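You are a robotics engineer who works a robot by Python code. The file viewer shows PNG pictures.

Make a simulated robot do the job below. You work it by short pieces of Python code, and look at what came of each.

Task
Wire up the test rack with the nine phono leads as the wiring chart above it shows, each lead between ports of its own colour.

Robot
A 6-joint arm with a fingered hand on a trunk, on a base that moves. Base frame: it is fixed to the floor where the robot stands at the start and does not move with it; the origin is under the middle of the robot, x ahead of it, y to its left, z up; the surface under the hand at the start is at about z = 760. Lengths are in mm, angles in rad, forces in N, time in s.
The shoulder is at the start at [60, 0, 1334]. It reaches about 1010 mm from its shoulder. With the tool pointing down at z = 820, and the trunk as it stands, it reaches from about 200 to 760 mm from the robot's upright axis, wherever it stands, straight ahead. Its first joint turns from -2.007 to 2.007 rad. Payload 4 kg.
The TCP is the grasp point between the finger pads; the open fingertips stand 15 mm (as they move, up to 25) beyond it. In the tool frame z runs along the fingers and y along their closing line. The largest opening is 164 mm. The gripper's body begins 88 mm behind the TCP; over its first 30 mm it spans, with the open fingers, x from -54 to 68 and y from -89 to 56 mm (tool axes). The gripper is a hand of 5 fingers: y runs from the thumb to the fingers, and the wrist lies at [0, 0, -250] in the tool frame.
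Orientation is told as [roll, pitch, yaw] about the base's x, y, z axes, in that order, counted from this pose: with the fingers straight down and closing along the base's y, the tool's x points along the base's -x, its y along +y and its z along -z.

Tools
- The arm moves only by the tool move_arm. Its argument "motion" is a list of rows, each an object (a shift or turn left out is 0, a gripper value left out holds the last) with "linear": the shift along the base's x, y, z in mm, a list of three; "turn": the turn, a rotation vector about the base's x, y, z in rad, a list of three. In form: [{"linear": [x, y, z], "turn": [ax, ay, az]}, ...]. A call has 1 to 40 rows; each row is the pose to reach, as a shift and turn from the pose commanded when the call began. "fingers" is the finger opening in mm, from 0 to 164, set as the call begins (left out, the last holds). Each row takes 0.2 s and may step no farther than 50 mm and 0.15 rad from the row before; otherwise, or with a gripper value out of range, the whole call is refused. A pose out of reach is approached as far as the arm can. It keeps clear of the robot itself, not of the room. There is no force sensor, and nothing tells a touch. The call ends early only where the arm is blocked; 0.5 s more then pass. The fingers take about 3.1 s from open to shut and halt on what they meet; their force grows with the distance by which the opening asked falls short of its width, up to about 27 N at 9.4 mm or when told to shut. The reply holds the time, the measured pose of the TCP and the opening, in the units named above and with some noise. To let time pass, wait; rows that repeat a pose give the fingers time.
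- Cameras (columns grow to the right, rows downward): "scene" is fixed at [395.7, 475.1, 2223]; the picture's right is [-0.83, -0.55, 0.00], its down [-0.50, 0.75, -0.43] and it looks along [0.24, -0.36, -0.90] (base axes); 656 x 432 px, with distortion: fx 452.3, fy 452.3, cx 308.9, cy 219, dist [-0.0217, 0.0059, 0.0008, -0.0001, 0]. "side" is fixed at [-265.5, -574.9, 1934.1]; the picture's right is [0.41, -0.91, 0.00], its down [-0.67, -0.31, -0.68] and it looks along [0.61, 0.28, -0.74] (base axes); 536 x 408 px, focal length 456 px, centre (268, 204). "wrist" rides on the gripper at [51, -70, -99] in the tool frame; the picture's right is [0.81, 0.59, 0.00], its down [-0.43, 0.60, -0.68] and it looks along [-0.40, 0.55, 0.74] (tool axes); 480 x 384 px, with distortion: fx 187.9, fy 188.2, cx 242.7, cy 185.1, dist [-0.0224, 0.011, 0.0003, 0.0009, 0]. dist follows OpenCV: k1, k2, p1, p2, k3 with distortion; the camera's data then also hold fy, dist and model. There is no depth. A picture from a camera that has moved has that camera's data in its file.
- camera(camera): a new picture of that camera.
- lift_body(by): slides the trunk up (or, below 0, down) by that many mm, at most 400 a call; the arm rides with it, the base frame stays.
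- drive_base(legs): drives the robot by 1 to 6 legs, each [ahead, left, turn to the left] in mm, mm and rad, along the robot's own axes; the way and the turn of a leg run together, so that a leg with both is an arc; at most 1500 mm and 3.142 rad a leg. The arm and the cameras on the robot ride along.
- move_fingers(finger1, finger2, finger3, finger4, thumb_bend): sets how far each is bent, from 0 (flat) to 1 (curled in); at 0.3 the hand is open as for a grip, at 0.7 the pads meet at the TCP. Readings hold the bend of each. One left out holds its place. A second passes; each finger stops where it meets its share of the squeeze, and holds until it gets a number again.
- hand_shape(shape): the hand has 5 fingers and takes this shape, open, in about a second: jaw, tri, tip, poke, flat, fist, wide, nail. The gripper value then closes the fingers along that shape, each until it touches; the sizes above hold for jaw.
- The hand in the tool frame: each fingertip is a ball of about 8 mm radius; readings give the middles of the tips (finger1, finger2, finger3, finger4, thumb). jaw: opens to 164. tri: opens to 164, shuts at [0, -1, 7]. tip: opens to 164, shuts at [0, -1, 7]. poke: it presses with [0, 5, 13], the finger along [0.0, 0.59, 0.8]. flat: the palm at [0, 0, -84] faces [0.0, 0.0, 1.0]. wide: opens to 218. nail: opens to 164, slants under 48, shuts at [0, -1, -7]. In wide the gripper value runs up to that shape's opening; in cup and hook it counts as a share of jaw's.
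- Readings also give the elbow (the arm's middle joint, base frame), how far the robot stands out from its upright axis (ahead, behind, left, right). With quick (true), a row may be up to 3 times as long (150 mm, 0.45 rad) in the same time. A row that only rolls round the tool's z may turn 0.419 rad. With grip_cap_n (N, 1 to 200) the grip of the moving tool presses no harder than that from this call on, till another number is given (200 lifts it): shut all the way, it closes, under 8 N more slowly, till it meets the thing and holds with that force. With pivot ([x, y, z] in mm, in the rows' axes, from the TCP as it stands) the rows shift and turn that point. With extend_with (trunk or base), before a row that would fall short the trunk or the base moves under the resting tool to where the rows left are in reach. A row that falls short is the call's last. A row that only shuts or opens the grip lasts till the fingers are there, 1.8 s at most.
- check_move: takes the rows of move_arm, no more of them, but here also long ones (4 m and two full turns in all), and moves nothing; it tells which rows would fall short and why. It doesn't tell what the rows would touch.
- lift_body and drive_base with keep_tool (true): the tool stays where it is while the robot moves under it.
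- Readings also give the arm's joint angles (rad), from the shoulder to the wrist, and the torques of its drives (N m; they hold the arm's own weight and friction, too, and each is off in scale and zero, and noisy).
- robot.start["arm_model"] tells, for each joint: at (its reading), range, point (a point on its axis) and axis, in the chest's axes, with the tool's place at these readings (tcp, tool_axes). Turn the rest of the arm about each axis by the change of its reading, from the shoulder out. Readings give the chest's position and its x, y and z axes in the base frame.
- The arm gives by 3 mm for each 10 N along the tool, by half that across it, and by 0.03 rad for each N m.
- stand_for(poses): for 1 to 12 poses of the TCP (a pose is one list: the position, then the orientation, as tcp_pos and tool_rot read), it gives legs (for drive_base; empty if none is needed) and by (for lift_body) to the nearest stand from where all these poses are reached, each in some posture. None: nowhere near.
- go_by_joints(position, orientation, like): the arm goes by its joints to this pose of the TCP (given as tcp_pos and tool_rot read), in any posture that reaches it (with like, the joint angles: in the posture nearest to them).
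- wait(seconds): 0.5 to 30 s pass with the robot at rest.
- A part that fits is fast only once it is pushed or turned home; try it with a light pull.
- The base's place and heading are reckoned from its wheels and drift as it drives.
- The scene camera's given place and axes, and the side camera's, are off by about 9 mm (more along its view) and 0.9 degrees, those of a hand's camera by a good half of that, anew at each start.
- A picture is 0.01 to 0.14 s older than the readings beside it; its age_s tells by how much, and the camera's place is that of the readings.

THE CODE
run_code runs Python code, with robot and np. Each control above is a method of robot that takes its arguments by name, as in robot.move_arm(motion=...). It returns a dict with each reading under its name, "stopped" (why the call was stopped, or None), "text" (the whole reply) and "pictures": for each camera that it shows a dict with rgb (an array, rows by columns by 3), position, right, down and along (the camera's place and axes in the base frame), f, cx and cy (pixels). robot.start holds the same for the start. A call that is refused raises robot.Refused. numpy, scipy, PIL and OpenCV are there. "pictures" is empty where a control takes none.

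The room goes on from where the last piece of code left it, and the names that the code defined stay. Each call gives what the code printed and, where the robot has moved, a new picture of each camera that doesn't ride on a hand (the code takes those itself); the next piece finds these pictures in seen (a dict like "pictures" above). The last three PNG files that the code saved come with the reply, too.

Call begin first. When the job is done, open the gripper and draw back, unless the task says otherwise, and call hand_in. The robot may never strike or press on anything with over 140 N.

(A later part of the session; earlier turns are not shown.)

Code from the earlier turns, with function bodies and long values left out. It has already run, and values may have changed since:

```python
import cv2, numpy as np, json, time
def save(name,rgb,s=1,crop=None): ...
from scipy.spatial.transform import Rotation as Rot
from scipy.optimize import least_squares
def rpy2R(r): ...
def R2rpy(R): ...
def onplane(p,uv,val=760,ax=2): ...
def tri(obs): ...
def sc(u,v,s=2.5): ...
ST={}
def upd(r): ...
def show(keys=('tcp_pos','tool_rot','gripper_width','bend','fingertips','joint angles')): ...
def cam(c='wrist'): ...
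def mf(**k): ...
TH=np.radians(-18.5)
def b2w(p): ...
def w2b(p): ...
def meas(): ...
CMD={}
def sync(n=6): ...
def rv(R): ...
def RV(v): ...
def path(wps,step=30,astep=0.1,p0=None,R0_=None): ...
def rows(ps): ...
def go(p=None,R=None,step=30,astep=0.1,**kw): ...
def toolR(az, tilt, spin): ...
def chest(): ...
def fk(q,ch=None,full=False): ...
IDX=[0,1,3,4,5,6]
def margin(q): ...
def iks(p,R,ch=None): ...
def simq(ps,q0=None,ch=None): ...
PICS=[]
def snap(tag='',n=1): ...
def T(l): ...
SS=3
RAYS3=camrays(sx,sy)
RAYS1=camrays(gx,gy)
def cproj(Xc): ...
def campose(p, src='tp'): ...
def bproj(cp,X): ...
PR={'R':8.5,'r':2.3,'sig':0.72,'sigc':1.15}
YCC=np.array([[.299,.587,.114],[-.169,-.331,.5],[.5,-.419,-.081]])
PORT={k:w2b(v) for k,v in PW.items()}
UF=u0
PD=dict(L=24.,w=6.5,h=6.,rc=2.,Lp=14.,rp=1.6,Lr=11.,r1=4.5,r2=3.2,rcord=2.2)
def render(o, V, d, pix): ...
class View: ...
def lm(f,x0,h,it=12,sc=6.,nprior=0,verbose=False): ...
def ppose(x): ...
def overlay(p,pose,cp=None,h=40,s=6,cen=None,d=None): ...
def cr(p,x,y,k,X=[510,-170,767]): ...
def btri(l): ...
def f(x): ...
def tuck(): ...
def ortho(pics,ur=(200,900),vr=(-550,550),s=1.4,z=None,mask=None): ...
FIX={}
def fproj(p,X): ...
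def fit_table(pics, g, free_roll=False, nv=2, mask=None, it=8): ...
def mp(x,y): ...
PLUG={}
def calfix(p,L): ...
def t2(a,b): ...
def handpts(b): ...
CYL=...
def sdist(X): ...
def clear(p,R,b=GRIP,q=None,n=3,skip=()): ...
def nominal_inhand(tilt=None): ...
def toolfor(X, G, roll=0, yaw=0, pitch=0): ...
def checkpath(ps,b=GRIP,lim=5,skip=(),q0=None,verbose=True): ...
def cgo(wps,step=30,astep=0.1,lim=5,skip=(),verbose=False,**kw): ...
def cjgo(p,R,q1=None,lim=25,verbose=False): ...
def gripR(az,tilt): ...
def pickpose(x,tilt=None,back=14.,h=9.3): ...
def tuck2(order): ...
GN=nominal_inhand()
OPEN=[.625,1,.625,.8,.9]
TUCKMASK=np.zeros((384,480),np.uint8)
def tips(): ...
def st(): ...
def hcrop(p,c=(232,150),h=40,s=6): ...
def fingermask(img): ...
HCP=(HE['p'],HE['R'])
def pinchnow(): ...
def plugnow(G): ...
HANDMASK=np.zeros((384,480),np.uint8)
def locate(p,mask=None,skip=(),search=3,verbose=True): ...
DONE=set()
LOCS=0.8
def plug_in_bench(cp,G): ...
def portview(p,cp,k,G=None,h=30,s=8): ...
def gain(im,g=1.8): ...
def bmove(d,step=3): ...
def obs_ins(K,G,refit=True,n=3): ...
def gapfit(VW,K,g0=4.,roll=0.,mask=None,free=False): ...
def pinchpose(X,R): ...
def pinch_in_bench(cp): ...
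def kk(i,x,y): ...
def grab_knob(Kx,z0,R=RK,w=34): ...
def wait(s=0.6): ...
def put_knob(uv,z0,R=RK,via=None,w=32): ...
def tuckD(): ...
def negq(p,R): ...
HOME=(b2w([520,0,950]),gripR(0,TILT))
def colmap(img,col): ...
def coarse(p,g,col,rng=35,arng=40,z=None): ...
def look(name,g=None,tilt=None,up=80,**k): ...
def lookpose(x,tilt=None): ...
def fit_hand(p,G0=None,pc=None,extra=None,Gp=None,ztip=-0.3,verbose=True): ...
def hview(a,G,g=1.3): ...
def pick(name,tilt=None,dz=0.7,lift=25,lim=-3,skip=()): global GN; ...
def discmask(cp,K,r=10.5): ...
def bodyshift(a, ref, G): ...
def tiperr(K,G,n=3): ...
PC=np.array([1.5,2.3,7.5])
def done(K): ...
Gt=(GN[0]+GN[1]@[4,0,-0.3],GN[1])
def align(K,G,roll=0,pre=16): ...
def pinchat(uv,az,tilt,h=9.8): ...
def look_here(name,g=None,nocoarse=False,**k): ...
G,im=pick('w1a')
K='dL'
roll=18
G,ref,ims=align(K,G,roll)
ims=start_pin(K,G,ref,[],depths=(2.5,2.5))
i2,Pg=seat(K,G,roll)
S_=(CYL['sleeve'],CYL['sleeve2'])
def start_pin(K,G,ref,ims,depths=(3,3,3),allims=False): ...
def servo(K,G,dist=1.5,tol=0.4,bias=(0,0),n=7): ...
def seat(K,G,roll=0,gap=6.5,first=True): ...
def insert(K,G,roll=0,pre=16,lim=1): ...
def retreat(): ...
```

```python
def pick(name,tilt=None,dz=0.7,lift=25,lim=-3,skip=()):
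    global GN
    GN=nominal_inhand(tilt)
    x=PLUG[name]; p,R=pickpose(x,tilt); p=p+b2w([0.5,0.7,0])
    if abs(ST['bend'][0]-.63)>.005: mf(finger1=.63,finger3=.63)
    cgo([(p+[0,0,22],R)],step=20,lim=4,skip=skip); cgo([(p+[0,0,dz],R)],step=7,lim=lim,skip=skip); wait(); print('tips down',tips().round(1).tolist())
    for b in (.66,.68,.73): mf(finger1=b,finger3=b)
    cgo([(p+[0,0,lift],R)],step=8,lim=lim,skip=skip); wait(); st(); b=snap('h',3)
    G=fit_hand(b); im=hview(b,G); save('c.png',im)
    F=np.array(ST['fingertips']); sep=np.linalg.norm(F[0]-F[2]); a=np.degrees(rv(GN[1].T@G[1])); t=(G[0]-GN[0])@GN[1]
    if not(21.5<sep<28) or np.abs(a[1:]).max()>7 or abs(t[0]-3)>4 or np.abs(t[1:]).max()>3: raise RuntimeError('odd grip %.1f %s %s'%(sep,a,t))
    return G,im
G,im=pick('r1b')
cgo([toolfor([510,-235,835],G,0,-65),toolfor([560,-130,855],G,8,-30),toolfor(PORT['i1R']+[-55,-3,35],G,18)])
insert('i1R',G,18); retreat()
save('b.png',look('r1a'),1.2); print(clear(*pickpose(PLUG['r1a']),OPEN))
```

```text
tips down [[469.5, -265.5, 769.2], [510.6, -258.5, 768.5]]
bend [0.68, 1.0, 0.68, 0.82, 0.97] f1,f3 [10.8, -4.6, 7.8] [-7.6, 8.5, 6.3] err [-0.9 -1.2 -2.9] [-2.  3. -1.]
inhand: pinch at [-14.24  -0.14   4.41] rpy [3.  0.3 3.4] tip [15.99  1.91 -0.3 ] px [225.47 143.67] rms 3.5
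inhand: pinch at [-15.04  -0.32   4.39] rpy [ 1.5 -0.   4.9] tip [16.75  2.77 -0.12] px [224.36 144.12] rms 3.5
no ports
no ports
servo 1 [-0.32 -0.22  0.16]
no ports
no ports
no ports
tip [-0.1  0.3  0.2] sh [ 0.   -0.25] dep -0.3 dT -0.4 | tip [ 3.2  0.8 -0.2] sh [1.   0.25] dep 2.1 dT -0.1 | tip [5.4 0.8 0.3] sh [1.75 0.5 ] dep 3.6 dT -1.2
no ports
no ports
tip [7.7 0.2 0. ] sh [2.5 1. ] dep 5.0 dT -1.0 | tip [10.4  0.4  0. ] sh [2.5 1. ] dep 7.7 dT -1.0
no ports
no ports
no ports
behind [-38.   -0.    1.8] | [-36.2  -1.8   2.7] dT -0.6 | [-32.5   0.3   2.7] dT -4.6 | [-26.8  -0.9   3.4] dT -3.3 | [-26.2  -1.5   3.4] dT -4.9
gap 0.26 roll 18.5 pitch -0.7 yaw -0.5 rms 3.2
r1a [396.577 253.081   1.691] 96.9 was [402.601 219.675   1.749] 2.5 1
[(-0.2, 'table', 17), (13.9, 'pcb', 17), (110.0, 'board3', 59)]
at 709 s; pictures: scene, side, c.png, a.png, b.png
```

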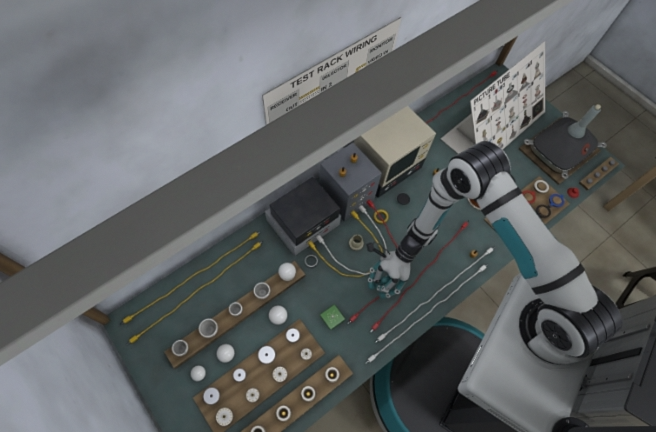

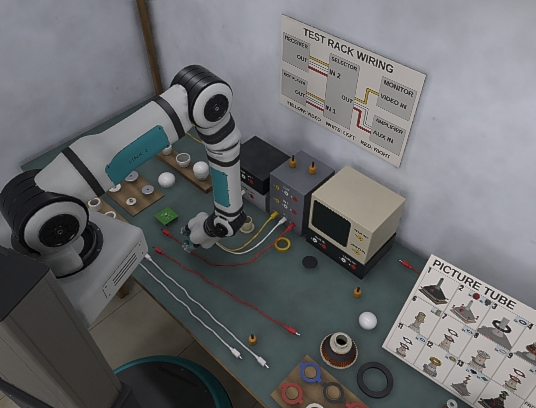

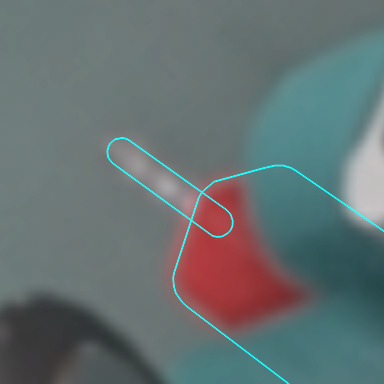

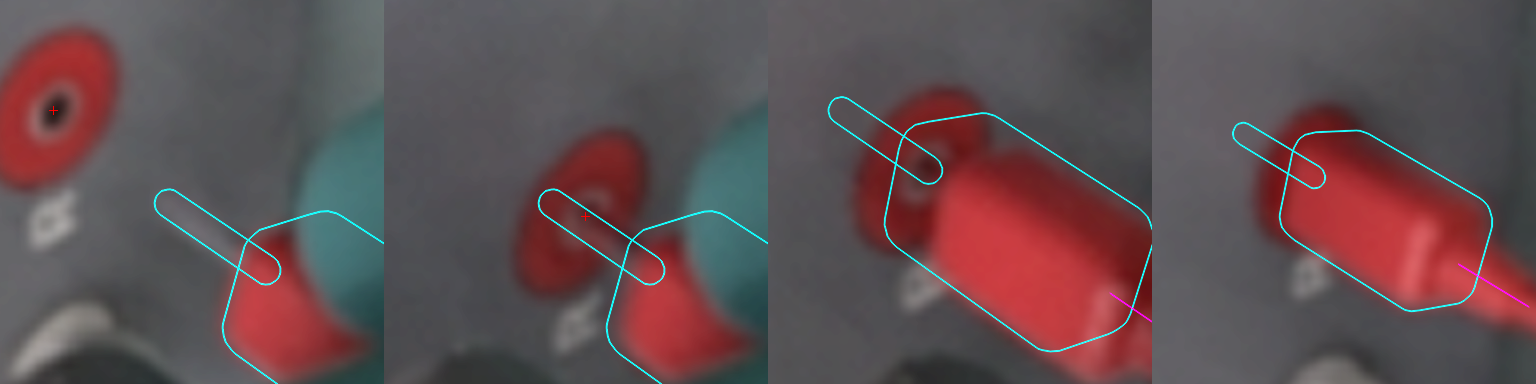

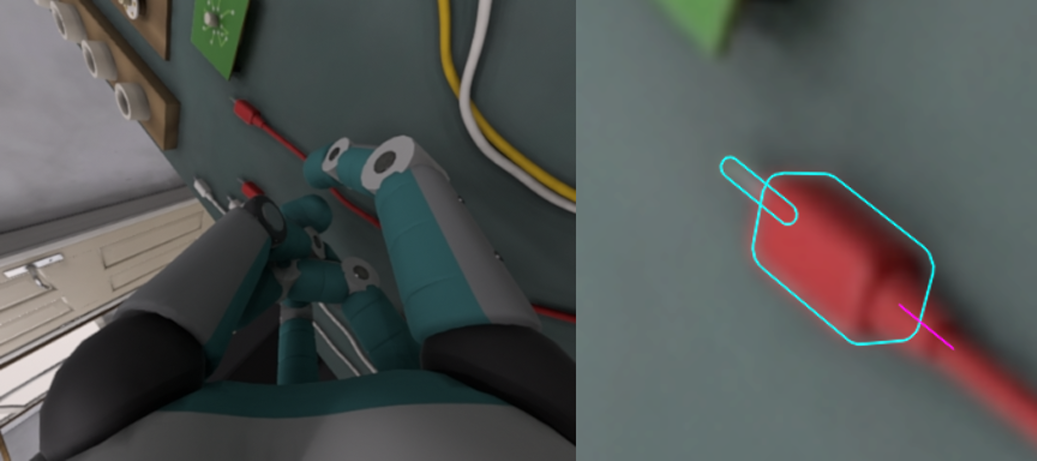

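```python
def fitport(img,cp,X,mask=None,search=4.,full=False,ext=2.2):
    Xc=(X-cp[0])@cp[1]
    if Xc[2]<25: return None
    th=np.linspace(0,2*np.pi,24,endpoint=False); ring=bproj(cp,X+np.c_[0*th,np.cos(th),np.sin(th)]*(PR['R']+ext+search+1))
    c=cproj(Xc)
    if not(5<c[0]<475 and 5<c[1]<379) or np.hypot(Xc[0],Xc[1])>1.7*Xc[2]: return None
    if mask is not None and not full and mask[int(c[1]+.5),int(c[0]+.5)]: return None
    x0,y0=np.maximum(np.floor(ring.min(0)).astype(int)-4,0);x1,y1=np.minimum(np.ceil(ring.max(0)).astype(int)+5,[480,384])
    if (x1-x0)*(y1-y0)>20000: return None
    def plane(R):
        v=R@cp[1].T; t=(X[0]-cp[0][0])/np.maximum(v[...,0],1e-3); return cp[0][1]+t*v[...,1]-X[1],cp[0][2]+t*v[...,2]-X[2]
    V1,Z1=plane(RAYS1[y0:y1,x0:x1]); ok=np.ones(V1.shape,bool) if mask is None else mask[y0:y1,x0:x1]==0
    m0=np.hypot(V1,Z1)<PR['R']+ext
    if (m0&ok).sum()<0.4*m0.sum(): return None
    V,Z=plane(RAYS3[y0*SS:y1*SS,x0*SS:x1*SS]); I=img[y0:y1,x0:x1].astype(float)@YCC.T
    def res(d,m):
        D=np.hypot(V-d[0],Z-d[1]); A=np.stack([np.clip((rad-D)/0.4+.5,0,1) for rad in (8.45,2.0,3.2,9.0)],-1).astype(np.float32)
        E=[];C=[]
        for sg,ch,k in ((PR['sig'],[0],4),(PR['sigc'],[1,2],3)):
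            G=cv2.GaussianBlur(A,(0,0),sg*SS)[1::3,1::3][m][:,:k]; M=np.c_[np.ones(m.sum()),G]
            if k==4: M=np.c_[M,V1[m]/10*G[:,0],Z1[m]/10*G[:,0]]
            y=I[m][:,ch]; co=np.linalg.solve(M.T@M+1e-2*np.eye(M.shape[1]),M.T@y); E.append(y-M@co);C.append(co[1]+(co[4] if k==4 else 0))
        return np.hstack(E),np.hstack(C)
    d=np.zeros(2)
    if search>1:
        best=-1
        for a in np.arange(-search,search+.1,1.):
            for b in np.arange(-search,search+.1,1.):
                D=np.hypot(V1-a,Z1-b); i=(D<7.5)&(D>3.5)&ok; o=(D>9.5)&(D<11.5)&ok
                if i.sum()<4 or o.sum()<4: continue
                s=np.linalg.norm(I[i].mean(0)-I[o].mean(0))/(6+np.linalg.norm(I[i].std(0))+np.linalg.norm(I[o].std(0)))
                if s>best: best=s;d=np.array([a,b],float)
        if best<0: return None
    for it in range(2):
        m0=np.hypot(V1-d[0],Z1-d[1])<PR['R']+ext; m=m0&ok
        if m.sum()<20: return None
        s=least_squares(lambda d:res(d,m)[0].ravel(),d,x_scale=1,loss='soft_l1',f_scale=4,max_nfev=8,jac=lambda d:np.stack([(res(d+e,m)[0]-res(d-e,m)[0]).ravel()/.3 for e in np.eye(2)*.15],1)); d=s.x
    e,co=res(d,m); con=np.linalg.norm(co)
    return dict(d=d,uv=bproj(cp,X+[0,d[0],d[1]]),rms=np.sqrt((e**2).sum(1).mean())/max(con,1),con=con,frac=m.sum()/m0.sum(),n=int(m.sum()),z=Xc[2])
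def plugmask(G,cp=None,dil=2):
    m=np.zeros((384,480),np.uint8); cp=cp or HCP
    for P in ([[x,y,z] for x in(0.5,-24) for y in(-6.5,6.5) for z in(-6.5,6.5)],[[x,y,z] for x in(0,14.5) for y in(-1.5,1.5) for z in(-1.5,1.5)]):
        cv2.fillConvexPoly(m,cv2.convexHull(np.round(bproj(cp,G[0]+np.array(P,float)@G[1].T)).astype(np.int32)),1)
    return cv2.dilate(m,np.ones((2*dil+1,2*dil+1),np.uint8))
def locate(p,mask=None,skip=(),search=3,verbose=True,G=None):
    cp=campose(p,'cmd'); cp2=campose(p); cp=((cp[0]*.3+cp2[0]*.7)+LOFF,RV(rv(cp2[1]@cp[1].T)*.8)@cp[1]); mask=HANDMASK if mask is None else mask
    if G is not None: mask=mask|plugmask(G)
    tcp=w2b(p['tp']); L=[]
    for k,X in PORT.items():
        if k in skip or k in DONE: continue
        f=fitport(p['rgb'],cp,X,mask,search=max(search,2),full=True)
        if f and f['rms']<0.2 and f['con']>14 and f['frac']>0.6 and f['n']>35 and np.linalg.norm(f['d'])<search+3: L.append((k,f))
    def mk(x):
        Q=RV(x[3:]); return tcp+Q@(cp[0]-tcp)+x[:3],Q@cp[1]
    if not L: print('no ports',end=' '); return cp
    X=np.array([PORT[k] for k,f in L]);UV=np.array([f['uv'] for k,f in L]);W=np.array([np.hypot(0.08 if f['frac']>.95 else 0.2,0.12*188/f['z']) for k,f in L])
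    s=least_squares(lambda x:np.r_[((bproj(mk(x),X)-UV)/W[:,None]).ravel(),x[:3]/LOCS,x[3:]/0.003],np.zeros(6),loss='soft_l1',f_scale=2,x_scale=[1,1,1,.003,.003,.003])
    if verbose: print('loc',s.x[:3].round(2),(s.x[3:]*1000).round(1),[(k,round(float(np.linalg.norm(e)),2),round(f['rms'],2)) for (k,f),e in zip(L,bproj(mk(s.x),X)-UV)])
    return mk(s.x)
LOFF=np.zeros(3)
def tiperr(K,G,n=3):
    b=snap('ins',n); e0=plug_in_bench(campose(b),G); far=(e0[0]+e0[1][:,0]*PD['Lp']-PORT[K])[0]<0.5
    cp=locate(b,skip=() if far else (K,),search=0,verbose=False,G=G); P=plug_in_bench(cp,G); return P[0]+P[1][:,0]*PD['Lp']-PORT[K],b,cp
DONE.discard('i1R')
for p in [p for p in PICS if p['tag']=='ins'][-8:-4]: locate(p,search=0,G=G)
DONE.add('i1R')
G,im=pick('r1a')
cgo([toolfor([420,255,850],G,0,80),toolfor([490,230,870],G,0,45),toolfor([570,170,865],G,4,12),toolfor(PORT['dR']+[-45,0,50],G,7)])
insert('dR',G,7,pre=11,lim=-1); retreat()
```

```text
loc [ 0.08 -0.35  0.25] [-1.2 -0.8 -0.2] [('i1R', 0.08, np.float64(0.07)), ('i2R', 0.12, np.float64(0.06)), ('oL', 0.06, np.float64(0.06)), ('oR', 0.12, np.float64(0.07))]
loc [-0.33  0.14  0.26] [-1.4 -0.4  0.1] [('i1R', 0.12, np.float64(0.1)), ('i2R', 0.11, np.float64(0.08)), ('oR', 0.06, np.float64(0.08))]
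loc [-0.04  0.78  0.39] [-1.  -0.1  0.3] [('i1R', 0.06, np.float64(0.09)), ('i2R', 0.17, np.float64(0.07)), ('oR', 0.06, np.float64(0.08))]
loc [0.68 0.68 0.37] [-1.5 -0.2  0.3] [('i2R', 0.18, np.float64(0.07)), ('oR', 0.08, np.float64(0.08))]
tips down [[418.3, 250.9, 769.8], [376.1, 246.1, 769.1]]
bend [0.66, 1.0, 0.68, 0.82, 0.96] f1,f3 [13.0, -6.0, 7.1] [-7.1, 9.4, 6.8] err [-0.6 -1.4 -0.9] [ 0.  6. -1.]
inhand: pinch at [-15.31   0.33   4.26] rpy [4.1 0.  2.2] tip [16.63 -0.29 -0.35] px [225.67 140.77] rms 2.9
inhand: pinch at [-15.88   0.33   4.18] rpy [1.1 0.3 4.2] tip [17.13  0.57 -0.42] px [225.   141.35] rms 3.3
servo 2 [ 0.14 -0.1   0.08]
tip [1.2 0.5 0.2] sh [ 0.   -0.25] dep 1.0 dT -0.3 | tip [ 3.1 -0.1  0.4] sh [1.   0.25] dep 2.0 dT -0.8 | tip [6.1 0.3 0.3] sh [2.25 0.75] dep 3.8 dT -1.4
tip [ 7.6  0.1 -0.6] sh [2.75 0.75] dep 4.7 dT -0.0 | tip [ 9.9  0.6 -0.8] sh [3.25 0.75] dep 6.6 dT -0.9
!! off 9.278680627454484 0.009652146124583883 clock: 748.0
tcp_pos: [659.5, -72.2, 806.0]
tool_rot: [-0.599, -0.442, 0.661]
gripper_width: 34.7
shape: fingers
bend: [0.69, 1.0, 0.69, 0.82, 0.98]
fingertips: [[9.8, -2.6, 7.9], [-15.0, -18.2, -60.0], [-3.2, 9.6, 6.9], [8.7, 3.6, -13.3], [-0.5, 25.6, -33.4]]
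joint angles: [0.038, 1.311, 0.0, 1.696, 0.367, -0.6, -2.512]
joint torques: [1.21, -29.48, 0.8, -11.75, -0.07, -3.08, -0.08]
elbow: [409.0, -13.7, 1389.6]
joints allow a turn about the tool's z of: [5.411, -0.349]
trunk travel left (down, up): [-862.0, 128.0]
robot x, y, heading: [-0.2, 0.0, 0.006]
stands out: [679.0, 308.0, 308.0, 308.0]
chest position: [-1.0, 1.4, 1335.1]
chest axes: [[1.0, 0.0001, 0.0002], [-0.0001, 1.0, -0.0013], [-0.0002, 0.0013, 1.0]]
Traceback (most recent call last):
  File "code63", line 70, in <module>
    insert('dR',G,7,pre=11,lim=-1); retreat()
    ~~~~~~^^^^^^^^^^^^^^^^^^^^^^^^
  File "code61", line 49, in insert
    i2,Pg=seat(K,G,roll); save('a.png',np.hstack(ims[:2]+i2));
          ~~~~^^^^^^^^^^
  File "code61", line 28, in seat
    bmove([d,0,0],step=1.5); wait(); x,a,cp=pc(); xf=pinch_in_bench(cp)-PORT[K]; dt=np.array(ST['joint torques'])-t0
    ~~~~~^^^^^^^^^^^^^^^^^^
  File "code35", line 4, in bmove
    if not go(CMD['p']+b2w(d),None,step=step): raise RuntimeError('move failed')
                                               ^^^^^^^^^^^^^^^^^^^^^^^^^^^^^^^^^
RuntimeError: move failed
at 748 s; pictures: scene, side, c.png
```

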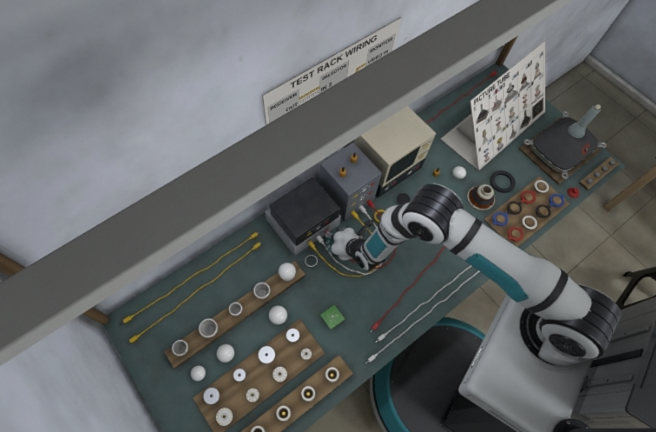

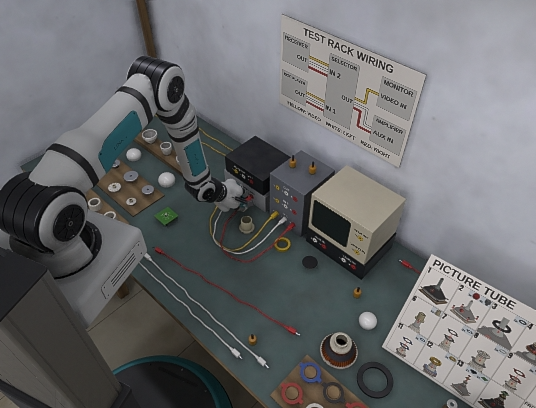

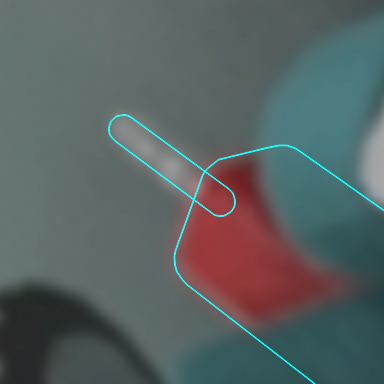

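```python
K='dR';roll=7;Rr=Rot.from_euler('x',roll,degrees=True).as_matrix()
ims=[]
for a in [p for p in PICS if p['tag']=='push'][-3:]+[snap('push',2)]:
    cp=locate(a,skip=(K,),search=3,verbose=False); ims.append(gain(overlay(a,(PORT[K],Rr),cp,h=28,s=7),1.4)); F=np.array(a['st']['fingertips']); print(plug_in_bench(cp,((F[0]+F[2])/2,np.eye(3)))[0]-PORT[K],a['st']['joint torques'])
upd(robot.move_arm(motion=[{'linear':list(b2w([-4,0,0]))},{'linear':list(b2w([-8,0,0]))},{'linear':list(b2w([-11,0,0]))}])); wait(); print(ST['joint torques']); 
CMD['p']=np.array(ST['tcp_pos'])+b2w([0.7,0.9,0.6]); CMD['R']=meas()[1]
a=snap('push',2); cp=locate(a,skip=(K,),search=3,verbose=False); ims.append(gain(overlay(a,(PORT[K],Rr),cp,h=28,s=7),1.4)); print(pinch_in_bench(cp)-PORT[K])
save('a.png',np.hstack(ims))
```

```text
[-34.677   0.476   0.987] [1.68, -28.63, 0.86, -8.65, -0.01, -2.46, 0.04]
[-32.871   1.     -0.587] [1.05, -26.04, 0.66, -8.95, -0.09, -2.07, 0.06]
[-32.073   2.46    0.27 ] [1.58, -29.55, 0.67, -10.98, -0.13, -3.03, 0.02]
[-34.02   -0.121  -0.042] [1.21, -29.48, 0.8, -11.75, -0.07, -3.08, -0.08]
[-0.08, -24.58, 1.47, -4.41, 0.03, -1.03, -0.04]
[-35.829   0.13   -0.469]
at 750 s; pictures: scene, side, a.png
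```

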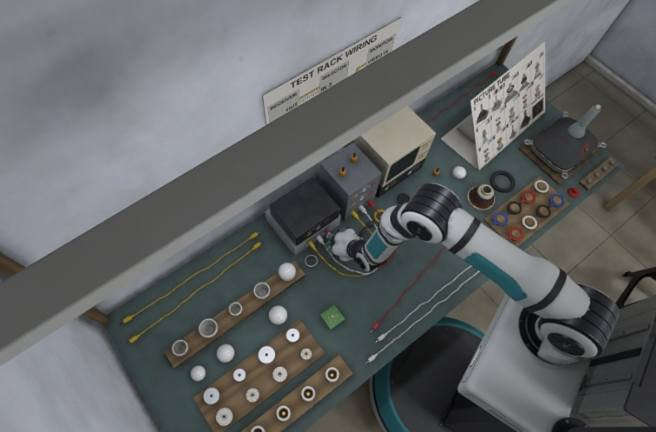

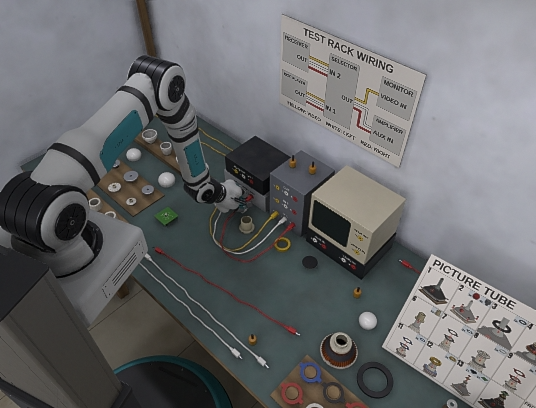

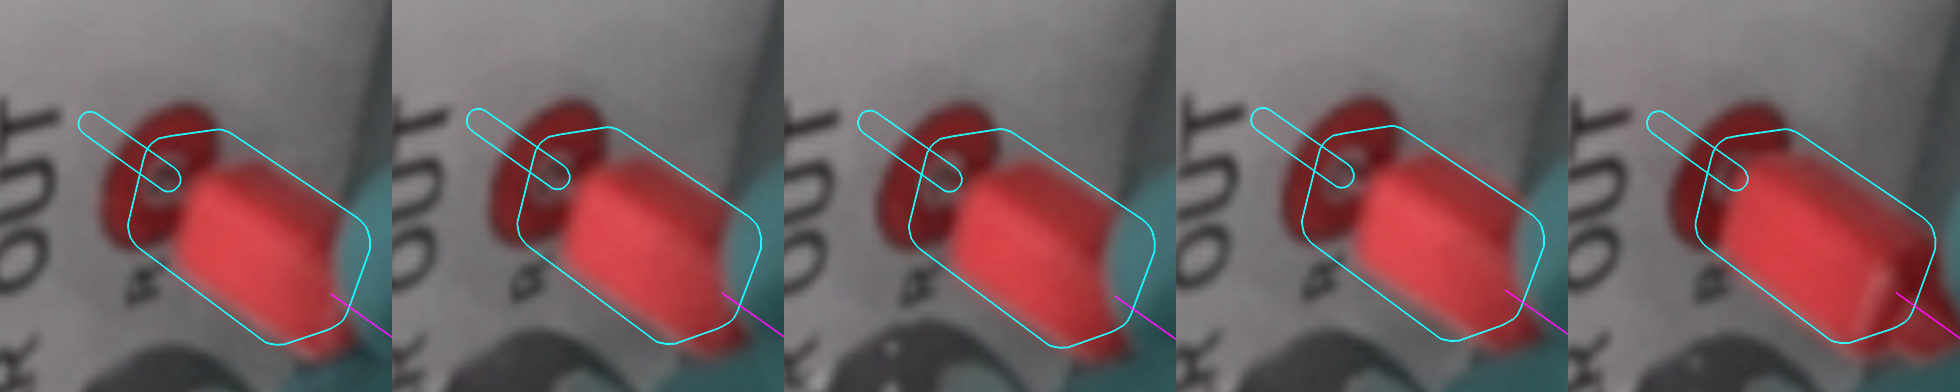

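```python
def run(ps,**kw):
    while ps:
        c=ps[:40]; ps=ps[40:]
        r=upd(robot.move_arm(motion=rows(c),**kw)); ST['text']=r['text']
        CMD['p'],CMD['R']=c[-1]
        p,R=meas(); e=np.linalg.norm(p-CMD['p']); ea=np.linalg.norm(rv(R@CMD['R'].T))
        if r['stopped'] or e>14 or ea>0.08:
            print('!! off',e,ea,r['text']); sync(); return False
    return True
def seat(K,G,roll=0,gap=6.5,first=True):
    if first: bmove([-2.5,0,0])
    up=np.array([0,-np.sin(np.radians(roll)),np.cos(np.radians(roll))]); tgt=PORT[K]+[-(gap+24.4+7.5),0,0]+1.3*up
    Rr=Rot.from_euler('x',roll,degrees=True).as_matrix(); ims=[]
    def pc(): 
        a=snap('push',2); cp=locate(a,skip=(K,),search=2,verbose=False); return plug_in_bench(cp,(PC,np.eye(3)))[0],a,cp
    for attempt in range(3):
        mf(finger1=.64,finger3=.64)
        x,a,cp=pc(); bmove(tgt-x,step=5); wait()
        for j in range(3):
            x,a,cp=pc()
            if np.linalg.norm((tgt-x)[1:])<0.6: break
            bmove((tgt-x)*[0,.6,.6]); wait()
        out=['behind %s'%(x-PORT[K]).round(1)]
        if attempt==0: ims=[gain(overlay(a,(PORT[K],Rr),cp,h=24,s=8),1.4)]
        mf(finger1=.695,finger3=.695); t0=np.array(ST['joint torques']); p0=CMD['p'].copy(); home=False
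        for i,d in enumerate([4,4,3,2,2,2]):
            bmove([d,0,0],step=1.5); wait(); x,a,cp=pc(); xf=pinch_in_bench(cp)-PORT[K]; dt=np.array(ST['joint torques'])-t0
            out.append('%s dT %.1f/%.1f'%(xf.round(1),dt[3],dt[0]))
            if i>=2 and xf[0]>-28.8 and dt[3]<-2.5: home=True;break
            if dt[3]<-7: break
        print(' | '.join(out))
        go(CMD['p']+(p0-CMD['p'])*0.6,None,step=3)
        if home or xf[0]>-30.5: break
    mf(finger1=.64,finger3=.64)
    go(p0+b2w([-4,0,0]+16*up),None,step=6); go(p0+b2w([-35,0,0]+34*up),None,step=10); wait()
    a=snap('after',4); cp=locate(a,skip=(K,),verbose=False); Pg=gapfit([(a,cp)],K,1,roll); ims.append(gain(overlay(a,Pg,cp,h=24,s=8),1.4))
    return ims,Pg
i2,Pg=seat(K,G,roll,gap=5,first=False); save('a.png',np.hstack(i2))
```

```text
behind [-36.5   0.2   0.9] | [-36.1  -1.8   1. ] dT -1.4/0.3 | [-32.6   1.4   1.4] dT -5.3/0.8 | [-30.2  -1.2   1.8] dT -6.2/1.4 | [-28.6  -1.4  -1.9] dT -4.7/0.2
gap 0.22 roll 14.4 pitch -1.0 yaw -0.8 rms 3.5
at 765 s; pictures: scene, side, a.png
```

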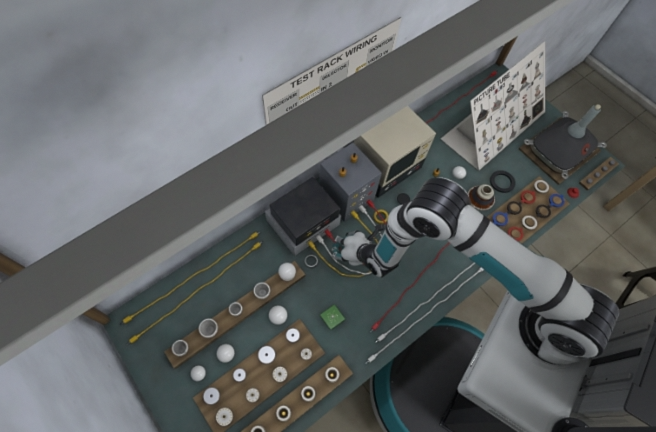

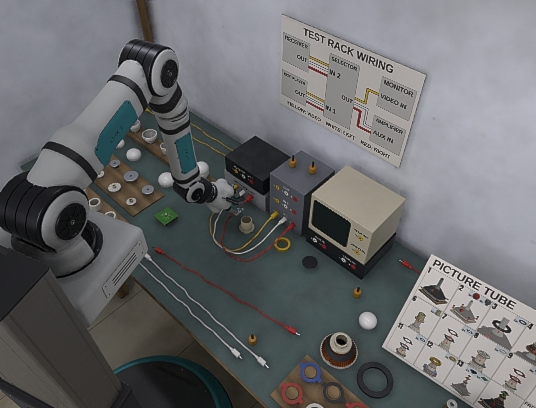

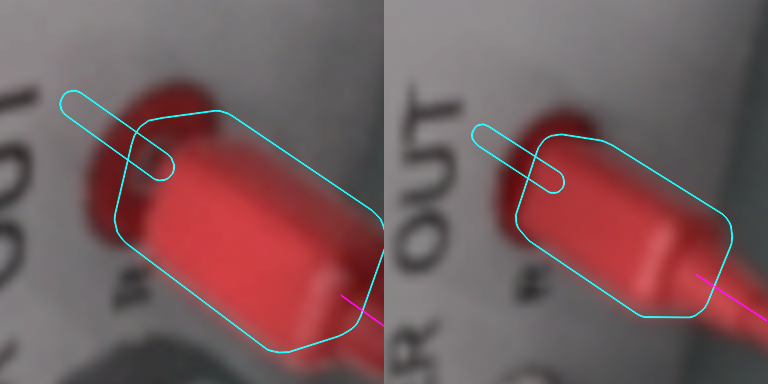

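```python
done('dR'); retreat()
def stand(u,v,z,h=None):
    p=b2w([u,v,z]); return p,Rot.from_euler('z',TH if h is None else h).as_matrix()
PLUG['y3b']=np.array([792,357,np.radians(-86.5)]);PLUG['y2b']=np.array([830,345,np.radians(-90)])
Gt=(GN[0]+GN[1]@[3,0,-0.3],GN[1])
tests={'y3b':pickpose(PLUG['y3b']),'y3look':lookpose(PLUG['y3b']),'y3lookup':(lookpose(PLUG['y3b'])[0]+[0,0,80],lookpose(PLUG['y3b'])[1]),'y2b':pickpose(PLUG['y2b']+[0,0,.15]),'hi':toolfor([770,400,1390],Gt,0,-45,-45),'hi2':toolfor([400,250,1390],Gt,0,-80,-45),'hi3':toolfor([400,250,1390],Gt,0,0,-45),'i2V':toolfor(PORT['i2V'],Gt),'rV':toolfor(PORT['rV'],Gt),'i2R':toolfor(PORT['i2R'],Gt,18),'lane a':pickpose(np.array([380,260,1.6])),'w2b':pickpose(PLUG['w2b']),'w2a':pickpose(PLUG['w2a'])}
for s in [(60,330,1200),(100,330,1333),(120,400,1333)]:
    ch=stand(*s); print(s)
    for k,(p,R) in tests.items():
        print('  ',k,[(np.round(q[IDX],2).tolist(),w2b(fk(q,ch,True)[2][3]).round().tolist()) for q in iks(p,R,ch) if margin(q)>0.03])
print(clear(*tests['y3b'],OPEN),clear(*tests['y2b'],OPEN))
save('b.png',ortho([cam('scene')],ur=(200,900),vr=(-350,950),s=1))
```

```text
(60, 330, 1200)
   y3b [([-0.29, 1.49, 0.78, -0.77, 1.21, -0.3], [459.0, 431.0, 1192.0]), ([-0.29, 1.49, 0.78, 2.37, -1.21, 2.84], [459.0, 431.0, 1192.0])]
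   y3look [([-0.38, 1.45, 0.73, -0.71, 1.32, -0.31], [448.0, 463.0, 1206.0]), ([-0.38, 1.45, 0.73, 2.43, -1.32, 2.83], [448.0, 463.0, 1206.0])]
   y3lookup [([-0.38, 1.26, 0.88, -0.71, 1.35, -0.33], [441.0, 461.0, 1272.0]), ([-0.38, 1.26, 0.88, 2.43, -1.35, 2.81], [441.0, 461.0, 1272.0])]
   y2b [([-0.26, 1.58, 0.58, -0.79, 1.21, -0.45], [459.0, 421.0, 1158.0]), ([-0.26, 1.58, 0.58, 2.35, -1.21, 2.69], [459.0, 421.0, 1158.0])]
   hi [([-0.52, 0.31, 1.68, 1.51, -1.3, 2.62], [243.0, 401.0, 1525.0]), ([-0.52, 0.31, 1.68, -1.63, 1.3, -0.53], [243.0, 401.0, 1525.0])]
   hi2 []
   hi3 []
   i2V [([0.67, 0.82, 1.9, -1.17, -0.47, -1.92], [342.0, 152.0, 1412.0]), ([0.67, 0.82, 1.9, 1.97, 0.47, 1.22], [342.0, 152.0, 1412.0])]
   rV [([0.29, 0.69, 2.19, -0.42, -0.49, -2.36], [364.0, 256.0, 1447.0]), ([0.29, 0.69, 2.19, 2.72, 0.49, 0.78], [364.0, 256.0, 1447.0])]
   i2R [([0.85, 0.99, 1.55, 1.31, 0.75, 1.96], [327.0, 91.0, 1361.0]), ([0.85, 0.99, 1.55, -1.84, -0.75, -1.18], [327.0, 91.0, 1361.0])]
   lane a [([0.73, 0.97, 2.16, 0.79, 0.74, 0.65], [351.0, 120.0, 1368.0]), ([0.73, 0.97, 2.16, -2.35, -0.74, -2.49], [351.0, 120.0, 1368.0])]
   w2b [([1.18, 1.04, 1.84, 0.59, -0.5, -2.73], [243.0, 30.0, 1345.0]), ([1.18, 1.04, 1.84, -2.55, 0.5, 0.41], [243.0, 30.0, 1345.0])]
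   w2a [([1.0, 0.96, 2.23, 0.59, 0.69, 0.59], [287.0, 67.0, 1370.0]), ([1.0, 0.96, 2.23, -2.55, -0.69, -2.55], [287.0, 67.0, 1370.0])]
(100, 330, 1333)
   y3b [([-0.31, 1.79, 0.55, -0.79, 1.16, -0.23], [479.0, 431.0, 1218.0]), ([-0.31, 1.79, 0.55, 2.35, -1.16, 2.91], [479.0, 431.0, 1218.0])]
   y3look [([-0.41, 1.71, 0.59, -0.73, 1.24, -0.21], [475.0, 466.0, 1248.0]), ([-0.41, 1.71, 0.59, 2.41, -1.24, 2.93], [475.0, 466.0, 1248.0])]
   y3lookup [([-0.41, 1.44, 0.9, -0.74, 1.21, -0.18], [485.0, 471.0, 1341.0]), ([-0.41, 1.44, 0.9, 2.4, -1.21, 2.96], [485.0, 471.0, 1341.0])]
   y2b []
   hi [([-0.56, 0.39, 1.92, 1.45, -1.37, 2.95], [304.0, 421.0, 1644.0]), ([-0.56, 0.39, 1.92, -1.69, 1.37, -0.19], [304.0, 421.0, 1644.0])]
   hi2 []
   hi3 []
   i2V [([0.73, 1.14, 1.81, -0.91, -0.6, -2.28], [410.0, 106.0, 1447.0]), ([0.73, 1.14, 1.81, 2.23, 0.6, 0.86], [410.0, 106.0, 1447.0])]
   rV [([0.32, 1.07, 2.1, -0.32, -0.75, -2.52], [469.0, 225.0, 1470.0]), ([0.33, 1.07, 2.1, 2.82, 0.75, 0.62], [469.0, 225.0, 1470.0])]
   i2R [([0.91, 1.27, 1.45, 1.45, 0.74, 1.7], [373.0, 55.0, 1401.0]), ([0.91, 1.27, 1.45, -1.69, -0.74, -1.44], [373.0, 55.0, 1401.0])]
   lane a [([0.82, 1.36, 1.94, 0.86, 0.62, 0.46], [401.0, 73.0, 1370.0]), ([0.82, 1.36, 1.94, -2.28, -0.62, -2.68], [401.0, 73.0, 1370.0])]
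   w2b [([1.26, 1.39, 1.6, 0.4, -0.59, -2.6], [267.0, -7.0, 1358.0]), ([1.26, 1.39, 1.6, -2.74, 0.59, 0.54], [267.0, -7.0, 1358.0])]
   w2a [([1.11, 1.36, 1.98, 0.58, 0.56, 0.47], [316.0, 13.0, 1368.0]), ([1.11, 1.36, 1.98, -2.56, -0.56, -2.67], [315.0, 13.0, 1369.0])]
(120, 400, 1333)
   y3b [([-0.21, 1.64, 0.88, -0.91, 0.99, -0.13], [521.0, 472.0, 1271.0])]
   y3look [([-0.32, 1.53, 0.96, -0.84, 1.06, -0.11], [515.0, 511.0, 1308.0])]
   y3lookup [([-0.32, 1.32, 1.17, -0.83, 1.07, -0.11], [513.0, 510.0, 1385.0])]
   y2b [([-0.18, 1.71, 0.73, -0.93, 0.98, -0.26], [518.0, 461.0, 1247.0]), ([-0.18, 1.71, 0.73, 2.21, -0.98, 2.88], [518.0, 461.0, 1247.0])]
   hi [([-0.45, 0.28, 2.1, -1.78, 1.3, -0.12], [300.0, 458.0, 1662.0])]
   hi2 []
   hi3 []
   i2V [([0.86, 1.17, 1.69, -1.18, -0.58, -2.12], [400.0, 142.0, 1436.0]), ([0.86, 1.17, 1.69, 1.97, 0.58, 1.02], [400.0, 142.0, 1436.0])]
   rV [([0.52, 1.07, 2.07, -0.53, -0.73, -2.51], [463.0, 236.0, 1470.0]), ([0.52, 1.07, 2.07, 2.62, 0.73, 0.63], [463.0, 236.0, 1470.0])]
   i2R [([1.01, 1.35, 1.24, 1.25, 0.81, 1.86], [367.0, 102.0, 1373.0]), ([1.01, 1.35, 1.24, -1.89, -0.81, -1.29], [367.0, 102.0, 1373.0])]
   lane a [([0.99, 1.36, 1.83, 0.59, 0.69, 0.59], [374.0, 106.0, 1370.0]), ([0.99, 1.36, 1.83, -2.56, -0.69, -2.55], [374.0, 106.0, 1370.0])]
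   w2b [([1.34, 1.45, 1.38, 0.4, -0.44, -2.69], [261.0, 55.0, 1338.0]), ([1.34, 1.45, 1.38, -2.74, 0.44, 0.45], [261.0, 55.0, 1337.0])]
   w2a [([1.24, 1.36, 1.84, 0.34, 0.68, 0.6], [292.0, 66.0, 1370.0]), ([1.24, 1.36, 1.84, -2.8, -0.68, -2.54], [292.0, 66.0, 1370.0])]
[(-0.2, 'table', 17), (28.7, 'wall', 41), (39.7, 'cups', 118)] [(-5.0, 'wall', 41), (-0.2, 'table', 17), (60.4, 'disc pl', 17)]
Traceback (most recent call last):
  File "code66", line 13, in <module>
    save('b.png',ortho([cam('scene')],ur=(200,900),vr=(-350,950),s=1))
                 ~~~~~^^^^^^^^^^^^^^^^^^^^^^^^^^^^^^^^^^^^^^^^^^^^^^^
  File "code21", line 16, in ortho
    y=int((ur[1]-u)*s); out[y,::4]=255; cv2.putText(out,str(u),(2,y-2),0,.45,(255,255,0),1)
                        ~~~^^^^^^^
IndexError: index 700 is out of bounds for axis 0 with size 700
at 768 s; pictures: scene, side
```

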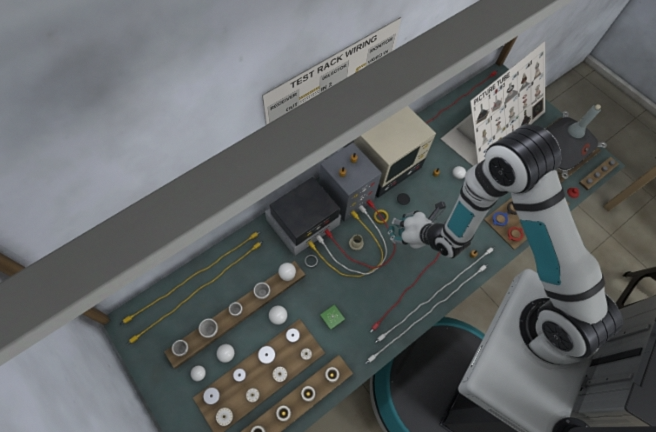

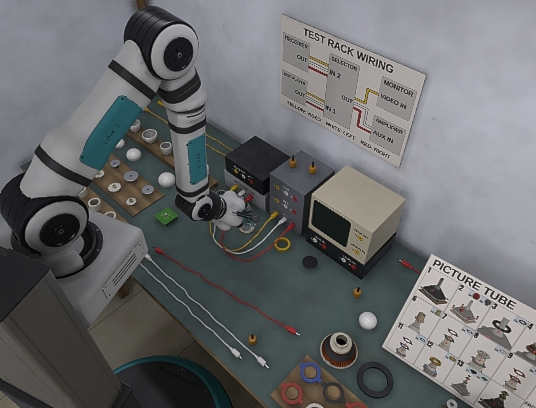

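```python
COR={'R':np.eye(3),'t':np.zeros(3)}; RAW={}
def applycor():
    if 'tcp_pos' in RAW:
        ST['tcp_pos']=list(COR['R']@np.array(RAW['tcp_pos'])+COR['t']); ST['tool_rot']=list(R2rpy(COR['R']@rpy2R(RAW['tool_rot'])))
    if 'chest position' in RAW:
        ST['chest position']=list(COR['R']@np.array(RAW['chest position'])+COR['t']); ST['chest axes']=(np.array(RAW['chest axes'])@COR['R'].T).tolist()
def upd(r):
    d={k:v for k,v in r.items() if k not in('pictures','text')}; RAW.update(d); ST.update(d); applycor()
    if r.get('stopped'): print('STOPPED',r['stopped'])
    return r
def rows(ps): return [{'linear':[float(x) for x in (p-CMD['p'])@COR['R']],'turn':[float(x) for x in rv(R@CMD['R'].T)@COR['R']]} for p,R in ps]
def addcor(dyaw,dt,about):
    Q=RV([0,0,dyaw]); t=about-Q@about+dt
    COR['t']=Q@COR['t']+t; COR['R']=Q@COR['R']; CMD['p']=Q@CMD['p']+t; CMD['R']=Q@CMD['R']; applycor()
def basepose():
    x,y,h=RAW['robot x, y, heading']; p=COR['R']@[x,y,0]+COR['t']; return p,h+rv(COR['R'])[2]
def drive_to(u,v,h=None):
    p,h0=basepose(); h=h0 if h is None else h; legs=[]
    if abs(h-h0)>1e-3: legs.append([0,0,float(h-h0)])
    d=(b2w([u,v,0])-p)@RV([0,0,h]); legs.append([float(d[0]),float(d[1]),0])
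    r=upd(robot.drive_base(legs=legs)); wait(1); sync(1); print('base',w2b(basepose()[0]),basepose()[1],r['stopped'])
def lift_to(z):
    r=upd(robot.lift_body(by=float(z-ST['chest position'][2]))); wait(.5); sync(1)
print('chest',[ (onplane(FIX['scene'],sc(*a),1234)).round() for a in ((1150,965),(1320,675))],tri([(FIX['scene'],sc(1318,680)),(FIX['side'],sc(432,692,3))]))
ch=stand(90,330,1200)
def simplan(wps,q0,p0,R0_,ch):
    ps=path(wps,30,0.1,p0,R0_); Q=simq(ps,q0,ch); el=np.array([w2b(fk(q[:7],ch,True)[2][3]) for q in Q])
    print(len(ps),'margin',round(min(margin(q) for q in Q),2),'step',np.abs(np.diff(Q[:,:7],axis=0)).max().round(2),'err',Q[:,7].max().round(4),'minpitch',Q[:,5].min().round(2),'elbow top',el[el[:,2].argmax()].round(),'end',Q[-1,IDX].round(2)); return Q
def carry_y(G,u0,Bu,Au):
    return [toolfor([u0-5,400,900],G,0,-80),toolfor([770,450,1100],G,0,-55),toolfor([760,470,1300],G,0,-20,-15),toolfor([750,450,1420],G,0,0,-25),toolfor([640,300,1420],G,0,-10,-20),toolfor([570,50,1420],G,0,-30,-20),toolfor([Bu+20,-250,1330],G,0,-40,-10),
       toolfor([Bu+10,-190,1200],G,0,-10,0),toolfor([Bu-10,-50,1050],G,0,35,0),toolfor([(Bu+Au)/2-10,100,900],G,0,75,0),toolfor([Au,230,790],G,0,98,0)]
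p,R=pickpose(PLUG['y3b']); q0=[q for q in iks(p,R,ch) if q[5]>0][0]
Q=simplan(carry_y(Gt,792,490,405),q0,p,R,ch); print(Q[::5,IDX].round(2))
```

```text
chest [array([ 180.,  220., 1234.]), array([ 162.,  -96., 1234.])] (array([ 161.611, -104.058, 1215.964]), [array([-1.1, -2. ]), array([-2.3,  1.2])])
78 margin -2.54 step 0.17 err 0.0 minpitch 0.39 elbow top [ 146.  329. 1555.] end [ 0.79  0.92  2.08  0.56  0.85 -5.54]
[[-0.32  1.31  1.06 -0.8   1.13 -0.22]
 [-0.41  0.99  1.3  -0.8   1.16 -0.31]
 [-0.47  0.62  1.55 -0.85  1.09 -0.56]
 [-0.52  0.26  1.78 -1.04  0.93 -0.79]
 [-0.45 -0.06  1.93 -1.12  0.64 -1.12]
 [-0.27 -0.31  2.03 -0.79  0.41 -1.62]
 [-0.05 -0.55  2.17 -0.42  0.49 -2.03]
 [ 0.35 -0.59  2.19 -0.04  0.46 -2.46]
 [ 0.72 -0.47  2.13  0.37  0.46 -2.93]
 [ 1.   -0.2   1.97  0.66  0.52 -3.32]
 [ 1.15  0.12  1.69  0.67  0.59 -3.39]
 [ 1.23  0.24  1.73  0.83  0.87 -3.94]
 [ 1.25  0.36  1.81  0.86  1.08 -4.45]
 [ 1.2   0.51  1.87  0.75  1.18 -4.87]
 [ 1.08  0.67  1.96  0.59  1.12 -5.23]
 [ 0.89  0.84  2.06  0.55  0.93 -5.46]]
at 768 s; pictures: none, as the robot has not moved
```

```python
def jplan(wps,q0,ch=None,G=None,verbose=True):
    # wps: (p,R,branch sign); joint-linear between them
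    ch=ch or chest(); out=[];Qs=[];q=np.array(q0,float)
    for p,R,sg in wps:
        s=[a for a in iks(p,R,ch) if a[5]*sg>0]
        if not s: raise RuntimeError('no ik %s'%w2b(p))
        q1=s[0]; N=60; last=fk(q,ch);lq=q
        Q=[q+(q1-q)*i/N for i in range(N+1)];P=[fk(a,ch) for a in Q]
        for i in range(1,N+1):
            if i==N or np.linalg.norm(P[i+1][0]-last[0])>STEP or np.linalg.norm(rv(P[i+1][1]@last[1].T))>0.1 or np.abs(Q[i+1]-lq).max()>0.1:
                out.append(P[i]);Qs.append(Q[i]);last=P[i];lq=Q[i]
        if verbose: print('  ',w2b(p).round(),q1[IDX].round(2),'m %.2f'%margin(q1),'elbow',w2b(fk(q1,ch,True)[2][3]).round())
        q=q1
    return out,np.array(Qs)
STEP=22
def tf(X,G,yaw,pitch,sg,roll=0): return (*toolfor(X,G,roll,yaw,pitch),sg)
def carry_y(G,u0,Bu,Au):
    w1=[tf([u0-8,400,900],G,-78,0,1),tf([770,450,1100],G,-55,0,1),tf([760,470,1300],G,-20,-10,1),tf([760,450,1420],G,0,-15,1)]
    w2=[tf([680,300,1420],G,-15,-10,1),tf([600,50,1420],G,-35,-10,1),tf([Bu+15,-270,1340],G,-55,-10,1)]
    w3=[tf([Bu+5,-240,1240],G,-55,0,1),tf([Bu-5,-120,1090],G,-48,-5,-1),tf([Bu-25,0,980],G,10,0,-1),tf([Au+20,120,880],G,60,0,-1),tf([Au,232,800],G,95,0,-1)]
    return w1,w2,w3
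for z in (1200,1270):
    ch=stand(90,330,z); p,R=pickpose(PLUG['y3b']); q0=[q for q in iks(p,R,ch) if q[5]>0][0]; print(z,q0)
    w=carry_y(Gt,792,490,405); ps,Q=jplan(w[0]+w[1]+w[2],q0,ch)
```

```text
1200 [-0.302  1.383  0.     0.992 -0.8    1.133 -0.21 ]
   [780. 418. 911.] [-0.4   1.05  1.27 -0.81  1.14 -0.28] m 0.27 elbow [ 448.  456. 1344.]
   [ 760.  465. 1111.] [-0.49  0.56  1.58 -0.85  1.09 -0.62] m 0.33 elbow [ 343.  432. 1480.]
   [ 741.  477. 1308.] [-0.48  0.07  1.81 -0.94  0.8  -1.15] m 0.38 elbow [ 205.  360. 1550.]
   [ 739.  450. 1426.] [-0.3  -0.13  1.78 -0.48  0.57 -1.93] m 0.19 elbow [ 142.  328. 1555.]
   [ 661.  305. 1428.] [-0.08 -0.34  1.92 -0.41  0.73 -1.98] m -0.03 elbow [  67.  323. 1546.]
   [ 584.   61. 1428.] [ 0.52 -0.37  1.94 -0.12  0.67 -2.36] m -0.05 elbow [  71.  374. 1544.]
   [ 494. -254. 1348.] [ 1.07  0.11  1.67  0.19  0.47 -2.75] m 0.25 elbow [ 186.  261. 1547.]
   [ 485. -225. 1251.] [ 1.05  0.15  1.79  0.13  0.48 -2.69] m 0.31 elbow [ 194.  252. 1544.]
   [ 472. -106. 1100.] [ 0.98  0.08  2.35 -0.82 -0.14 -1.79] m 0.22 elbow [ 185.  275. 1549.]
   [447.  -3. 991.] [ 1.22  0.36  2.29 -1.93 -0.78 -1.79] m 0.28 elbow [ 205.  178. 1516.]
   [416. 104. 891.] [ 1.11  0.68  2.15 -2.38 -0.94 -2.19] m 0.42 elbow [ 261.  104. 1450.]
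   [407. 214. 811.] [ 0.8   0.89  2.11 -2.54 -0.84 -2.4 ] m 0.32 elbow [ 356.  115. 1392.]
1270 [-0.302  1.586  0.     0.783 -0.798  1.137 -0.215]
   [780. 418. 911.] [-0.4   1.19  1.2  -0.83  1.1  -0.23] m 0.32 elbow [ 464.  463. 1365.]
   [ 760.  465. 1111.] [-0.49  0.66  1.61 -0.91  1.   -0.5 ] m 0.41 elbow [ 367.  445. 1526.]
   [ 741.  477. 1308.] [-0.48  0.13  1.92 -1.1   0.71 -0.94] m 0.44 elbow [ 223.  369. 1615.]
   [ 739.  450. 1426.] [-0.3  -0.11  1.94 -0.65  0.43 -1.73] m 0.20 elbow [ 147.  330. 1625.]
   [ 661.  305. 1428.] [-0.08 -0.34  2.09 -0.51  0.57 -1.86] m -0.03 elbow [  67.  323. 1616.]
   [ 584.   61. 1428.] [ 0.52 -0.37  2.11 -0.16  0.5  -2.32] m -0.05 elbow [  70.  375. 1614.]
   [ 494. -254. 1348.] [ 1.07  0.15  1.79  0.29  0.3  -2.86] m 0.15 elbow [ 193.  250. 1613.]
   [ 485. -225. 1251.] [ 1.05  0.21  1.88  0.19  0.32 -2.76] m 0.24 elbow [ 205.  232. 1607.]
   [ 472. -106. 1100.] [ 0.98  0.25  2.37 -0.34 -0.31 -2.28] m 0.20 elbow [ 219.  225. 1602.]
   [447.  -3. 991.] [ 1.22  0.56  2.26 -1.76 -0.73 -2.03] m 0.31 elbow [ 225.  123. 1548.]
   [416. 104. 891.] [ 1.11  0.88  2.07 -2.31 -0.85 -2.29] m 0.50 elbow [ 280.   64. 1466.]
   [407. 214. 811.] [ 0.8   1.09  1.99 -2.5  -0.78 -2.46] m 0.36 elbow [ 378.   91. 1399.]
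at 768 s; pictures: none, as the robot has not moved
```

```python
def register(search=12,n=3,pics=None):
    pics=pics or [snap('reg',n)]
    L=[]
    for p in pics:
        cp=campose(p)
        for k,X in PORT.items():
            if k in DONE: continue
            f=fitport(p['rgb'],cp,X,TUCKMASK,search=search)
            if f and f['rms']<0.15 and f['con']>20 and f['frac']>0.9 and f['n']>30: L.append((p,k,f['uv']))
    c0=np.mean([PORT[k] for p,k,uv in L],0)
    def f(x):
        Q=RV([0,0,x[3]]); E=[]
        for p,k,uv in L:
            cp=campose(p); E.append((bproj((Q@(cp[0]-c0)+c0+x[:3],Q@cp[1]),PORT[k])-uv)/0.3)
        return np.r_[np.ravel(E),x[:2]/20,x[2]/1.0,x[3]/0.03]
    s=least_squares(f,np.zeros(4),loss='soft_l1',x_scale=[1,1,1,.003]); sd=np.sqrt(np.diag(np.linalg.inv(s.jac.T@s.jac)))
    print('reg',s.x.round(4),'sd',sd.round(4),len(L),'med res',np.median(np.abs(s.fun[:-4])*.3).round(2),'max',(np.abs(s.fun[:-4]).max()*.3).round(2))
    addcor(s.x[3],b2w(s.x[:3]),b2w(c0)); return s.x
cjgo(b2w([520,0,1130]),gripR(0,20))
drive_to(90,330,TH); lift_to(1270); show(('tcp_pos','joint angles','chest position')); print(w2b(CMD['p']))
RP=[]
for v in [([590,130,960],0,25,150),([590,-60,960],0,25,150)]:
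    p,R=b2w(v[0]),toolR(*v[1:]); cjgo(p,R,lim=20); wait(); RP.append(snap('reg',3))
register(pics=RP)
save('a.png',np.hstack([p['rgb'] for p in RP]))
```

```text
base [ 89.381 322.632   0.   ] -0.326 None
tcp_pos [np.float64(599.9), np.float64(-38.2), np.float64(1066.9)]; joint angles [0.382, 0.206, 0.0, 2.316, 0.065, 0.272, -2.616]; chest position [np.float64(189.2), np.float64(279.7), np.float64(1271.8)]; 
[ 580.027  157.824 1066.9  ]
reg [ 0.628 -6.831 -0.284 -0.015] sd [0.528 0.349 0.407 0.002] 11 med res 0.21 max 0.95
at 785 s; pictures: scene, side, a.png
```

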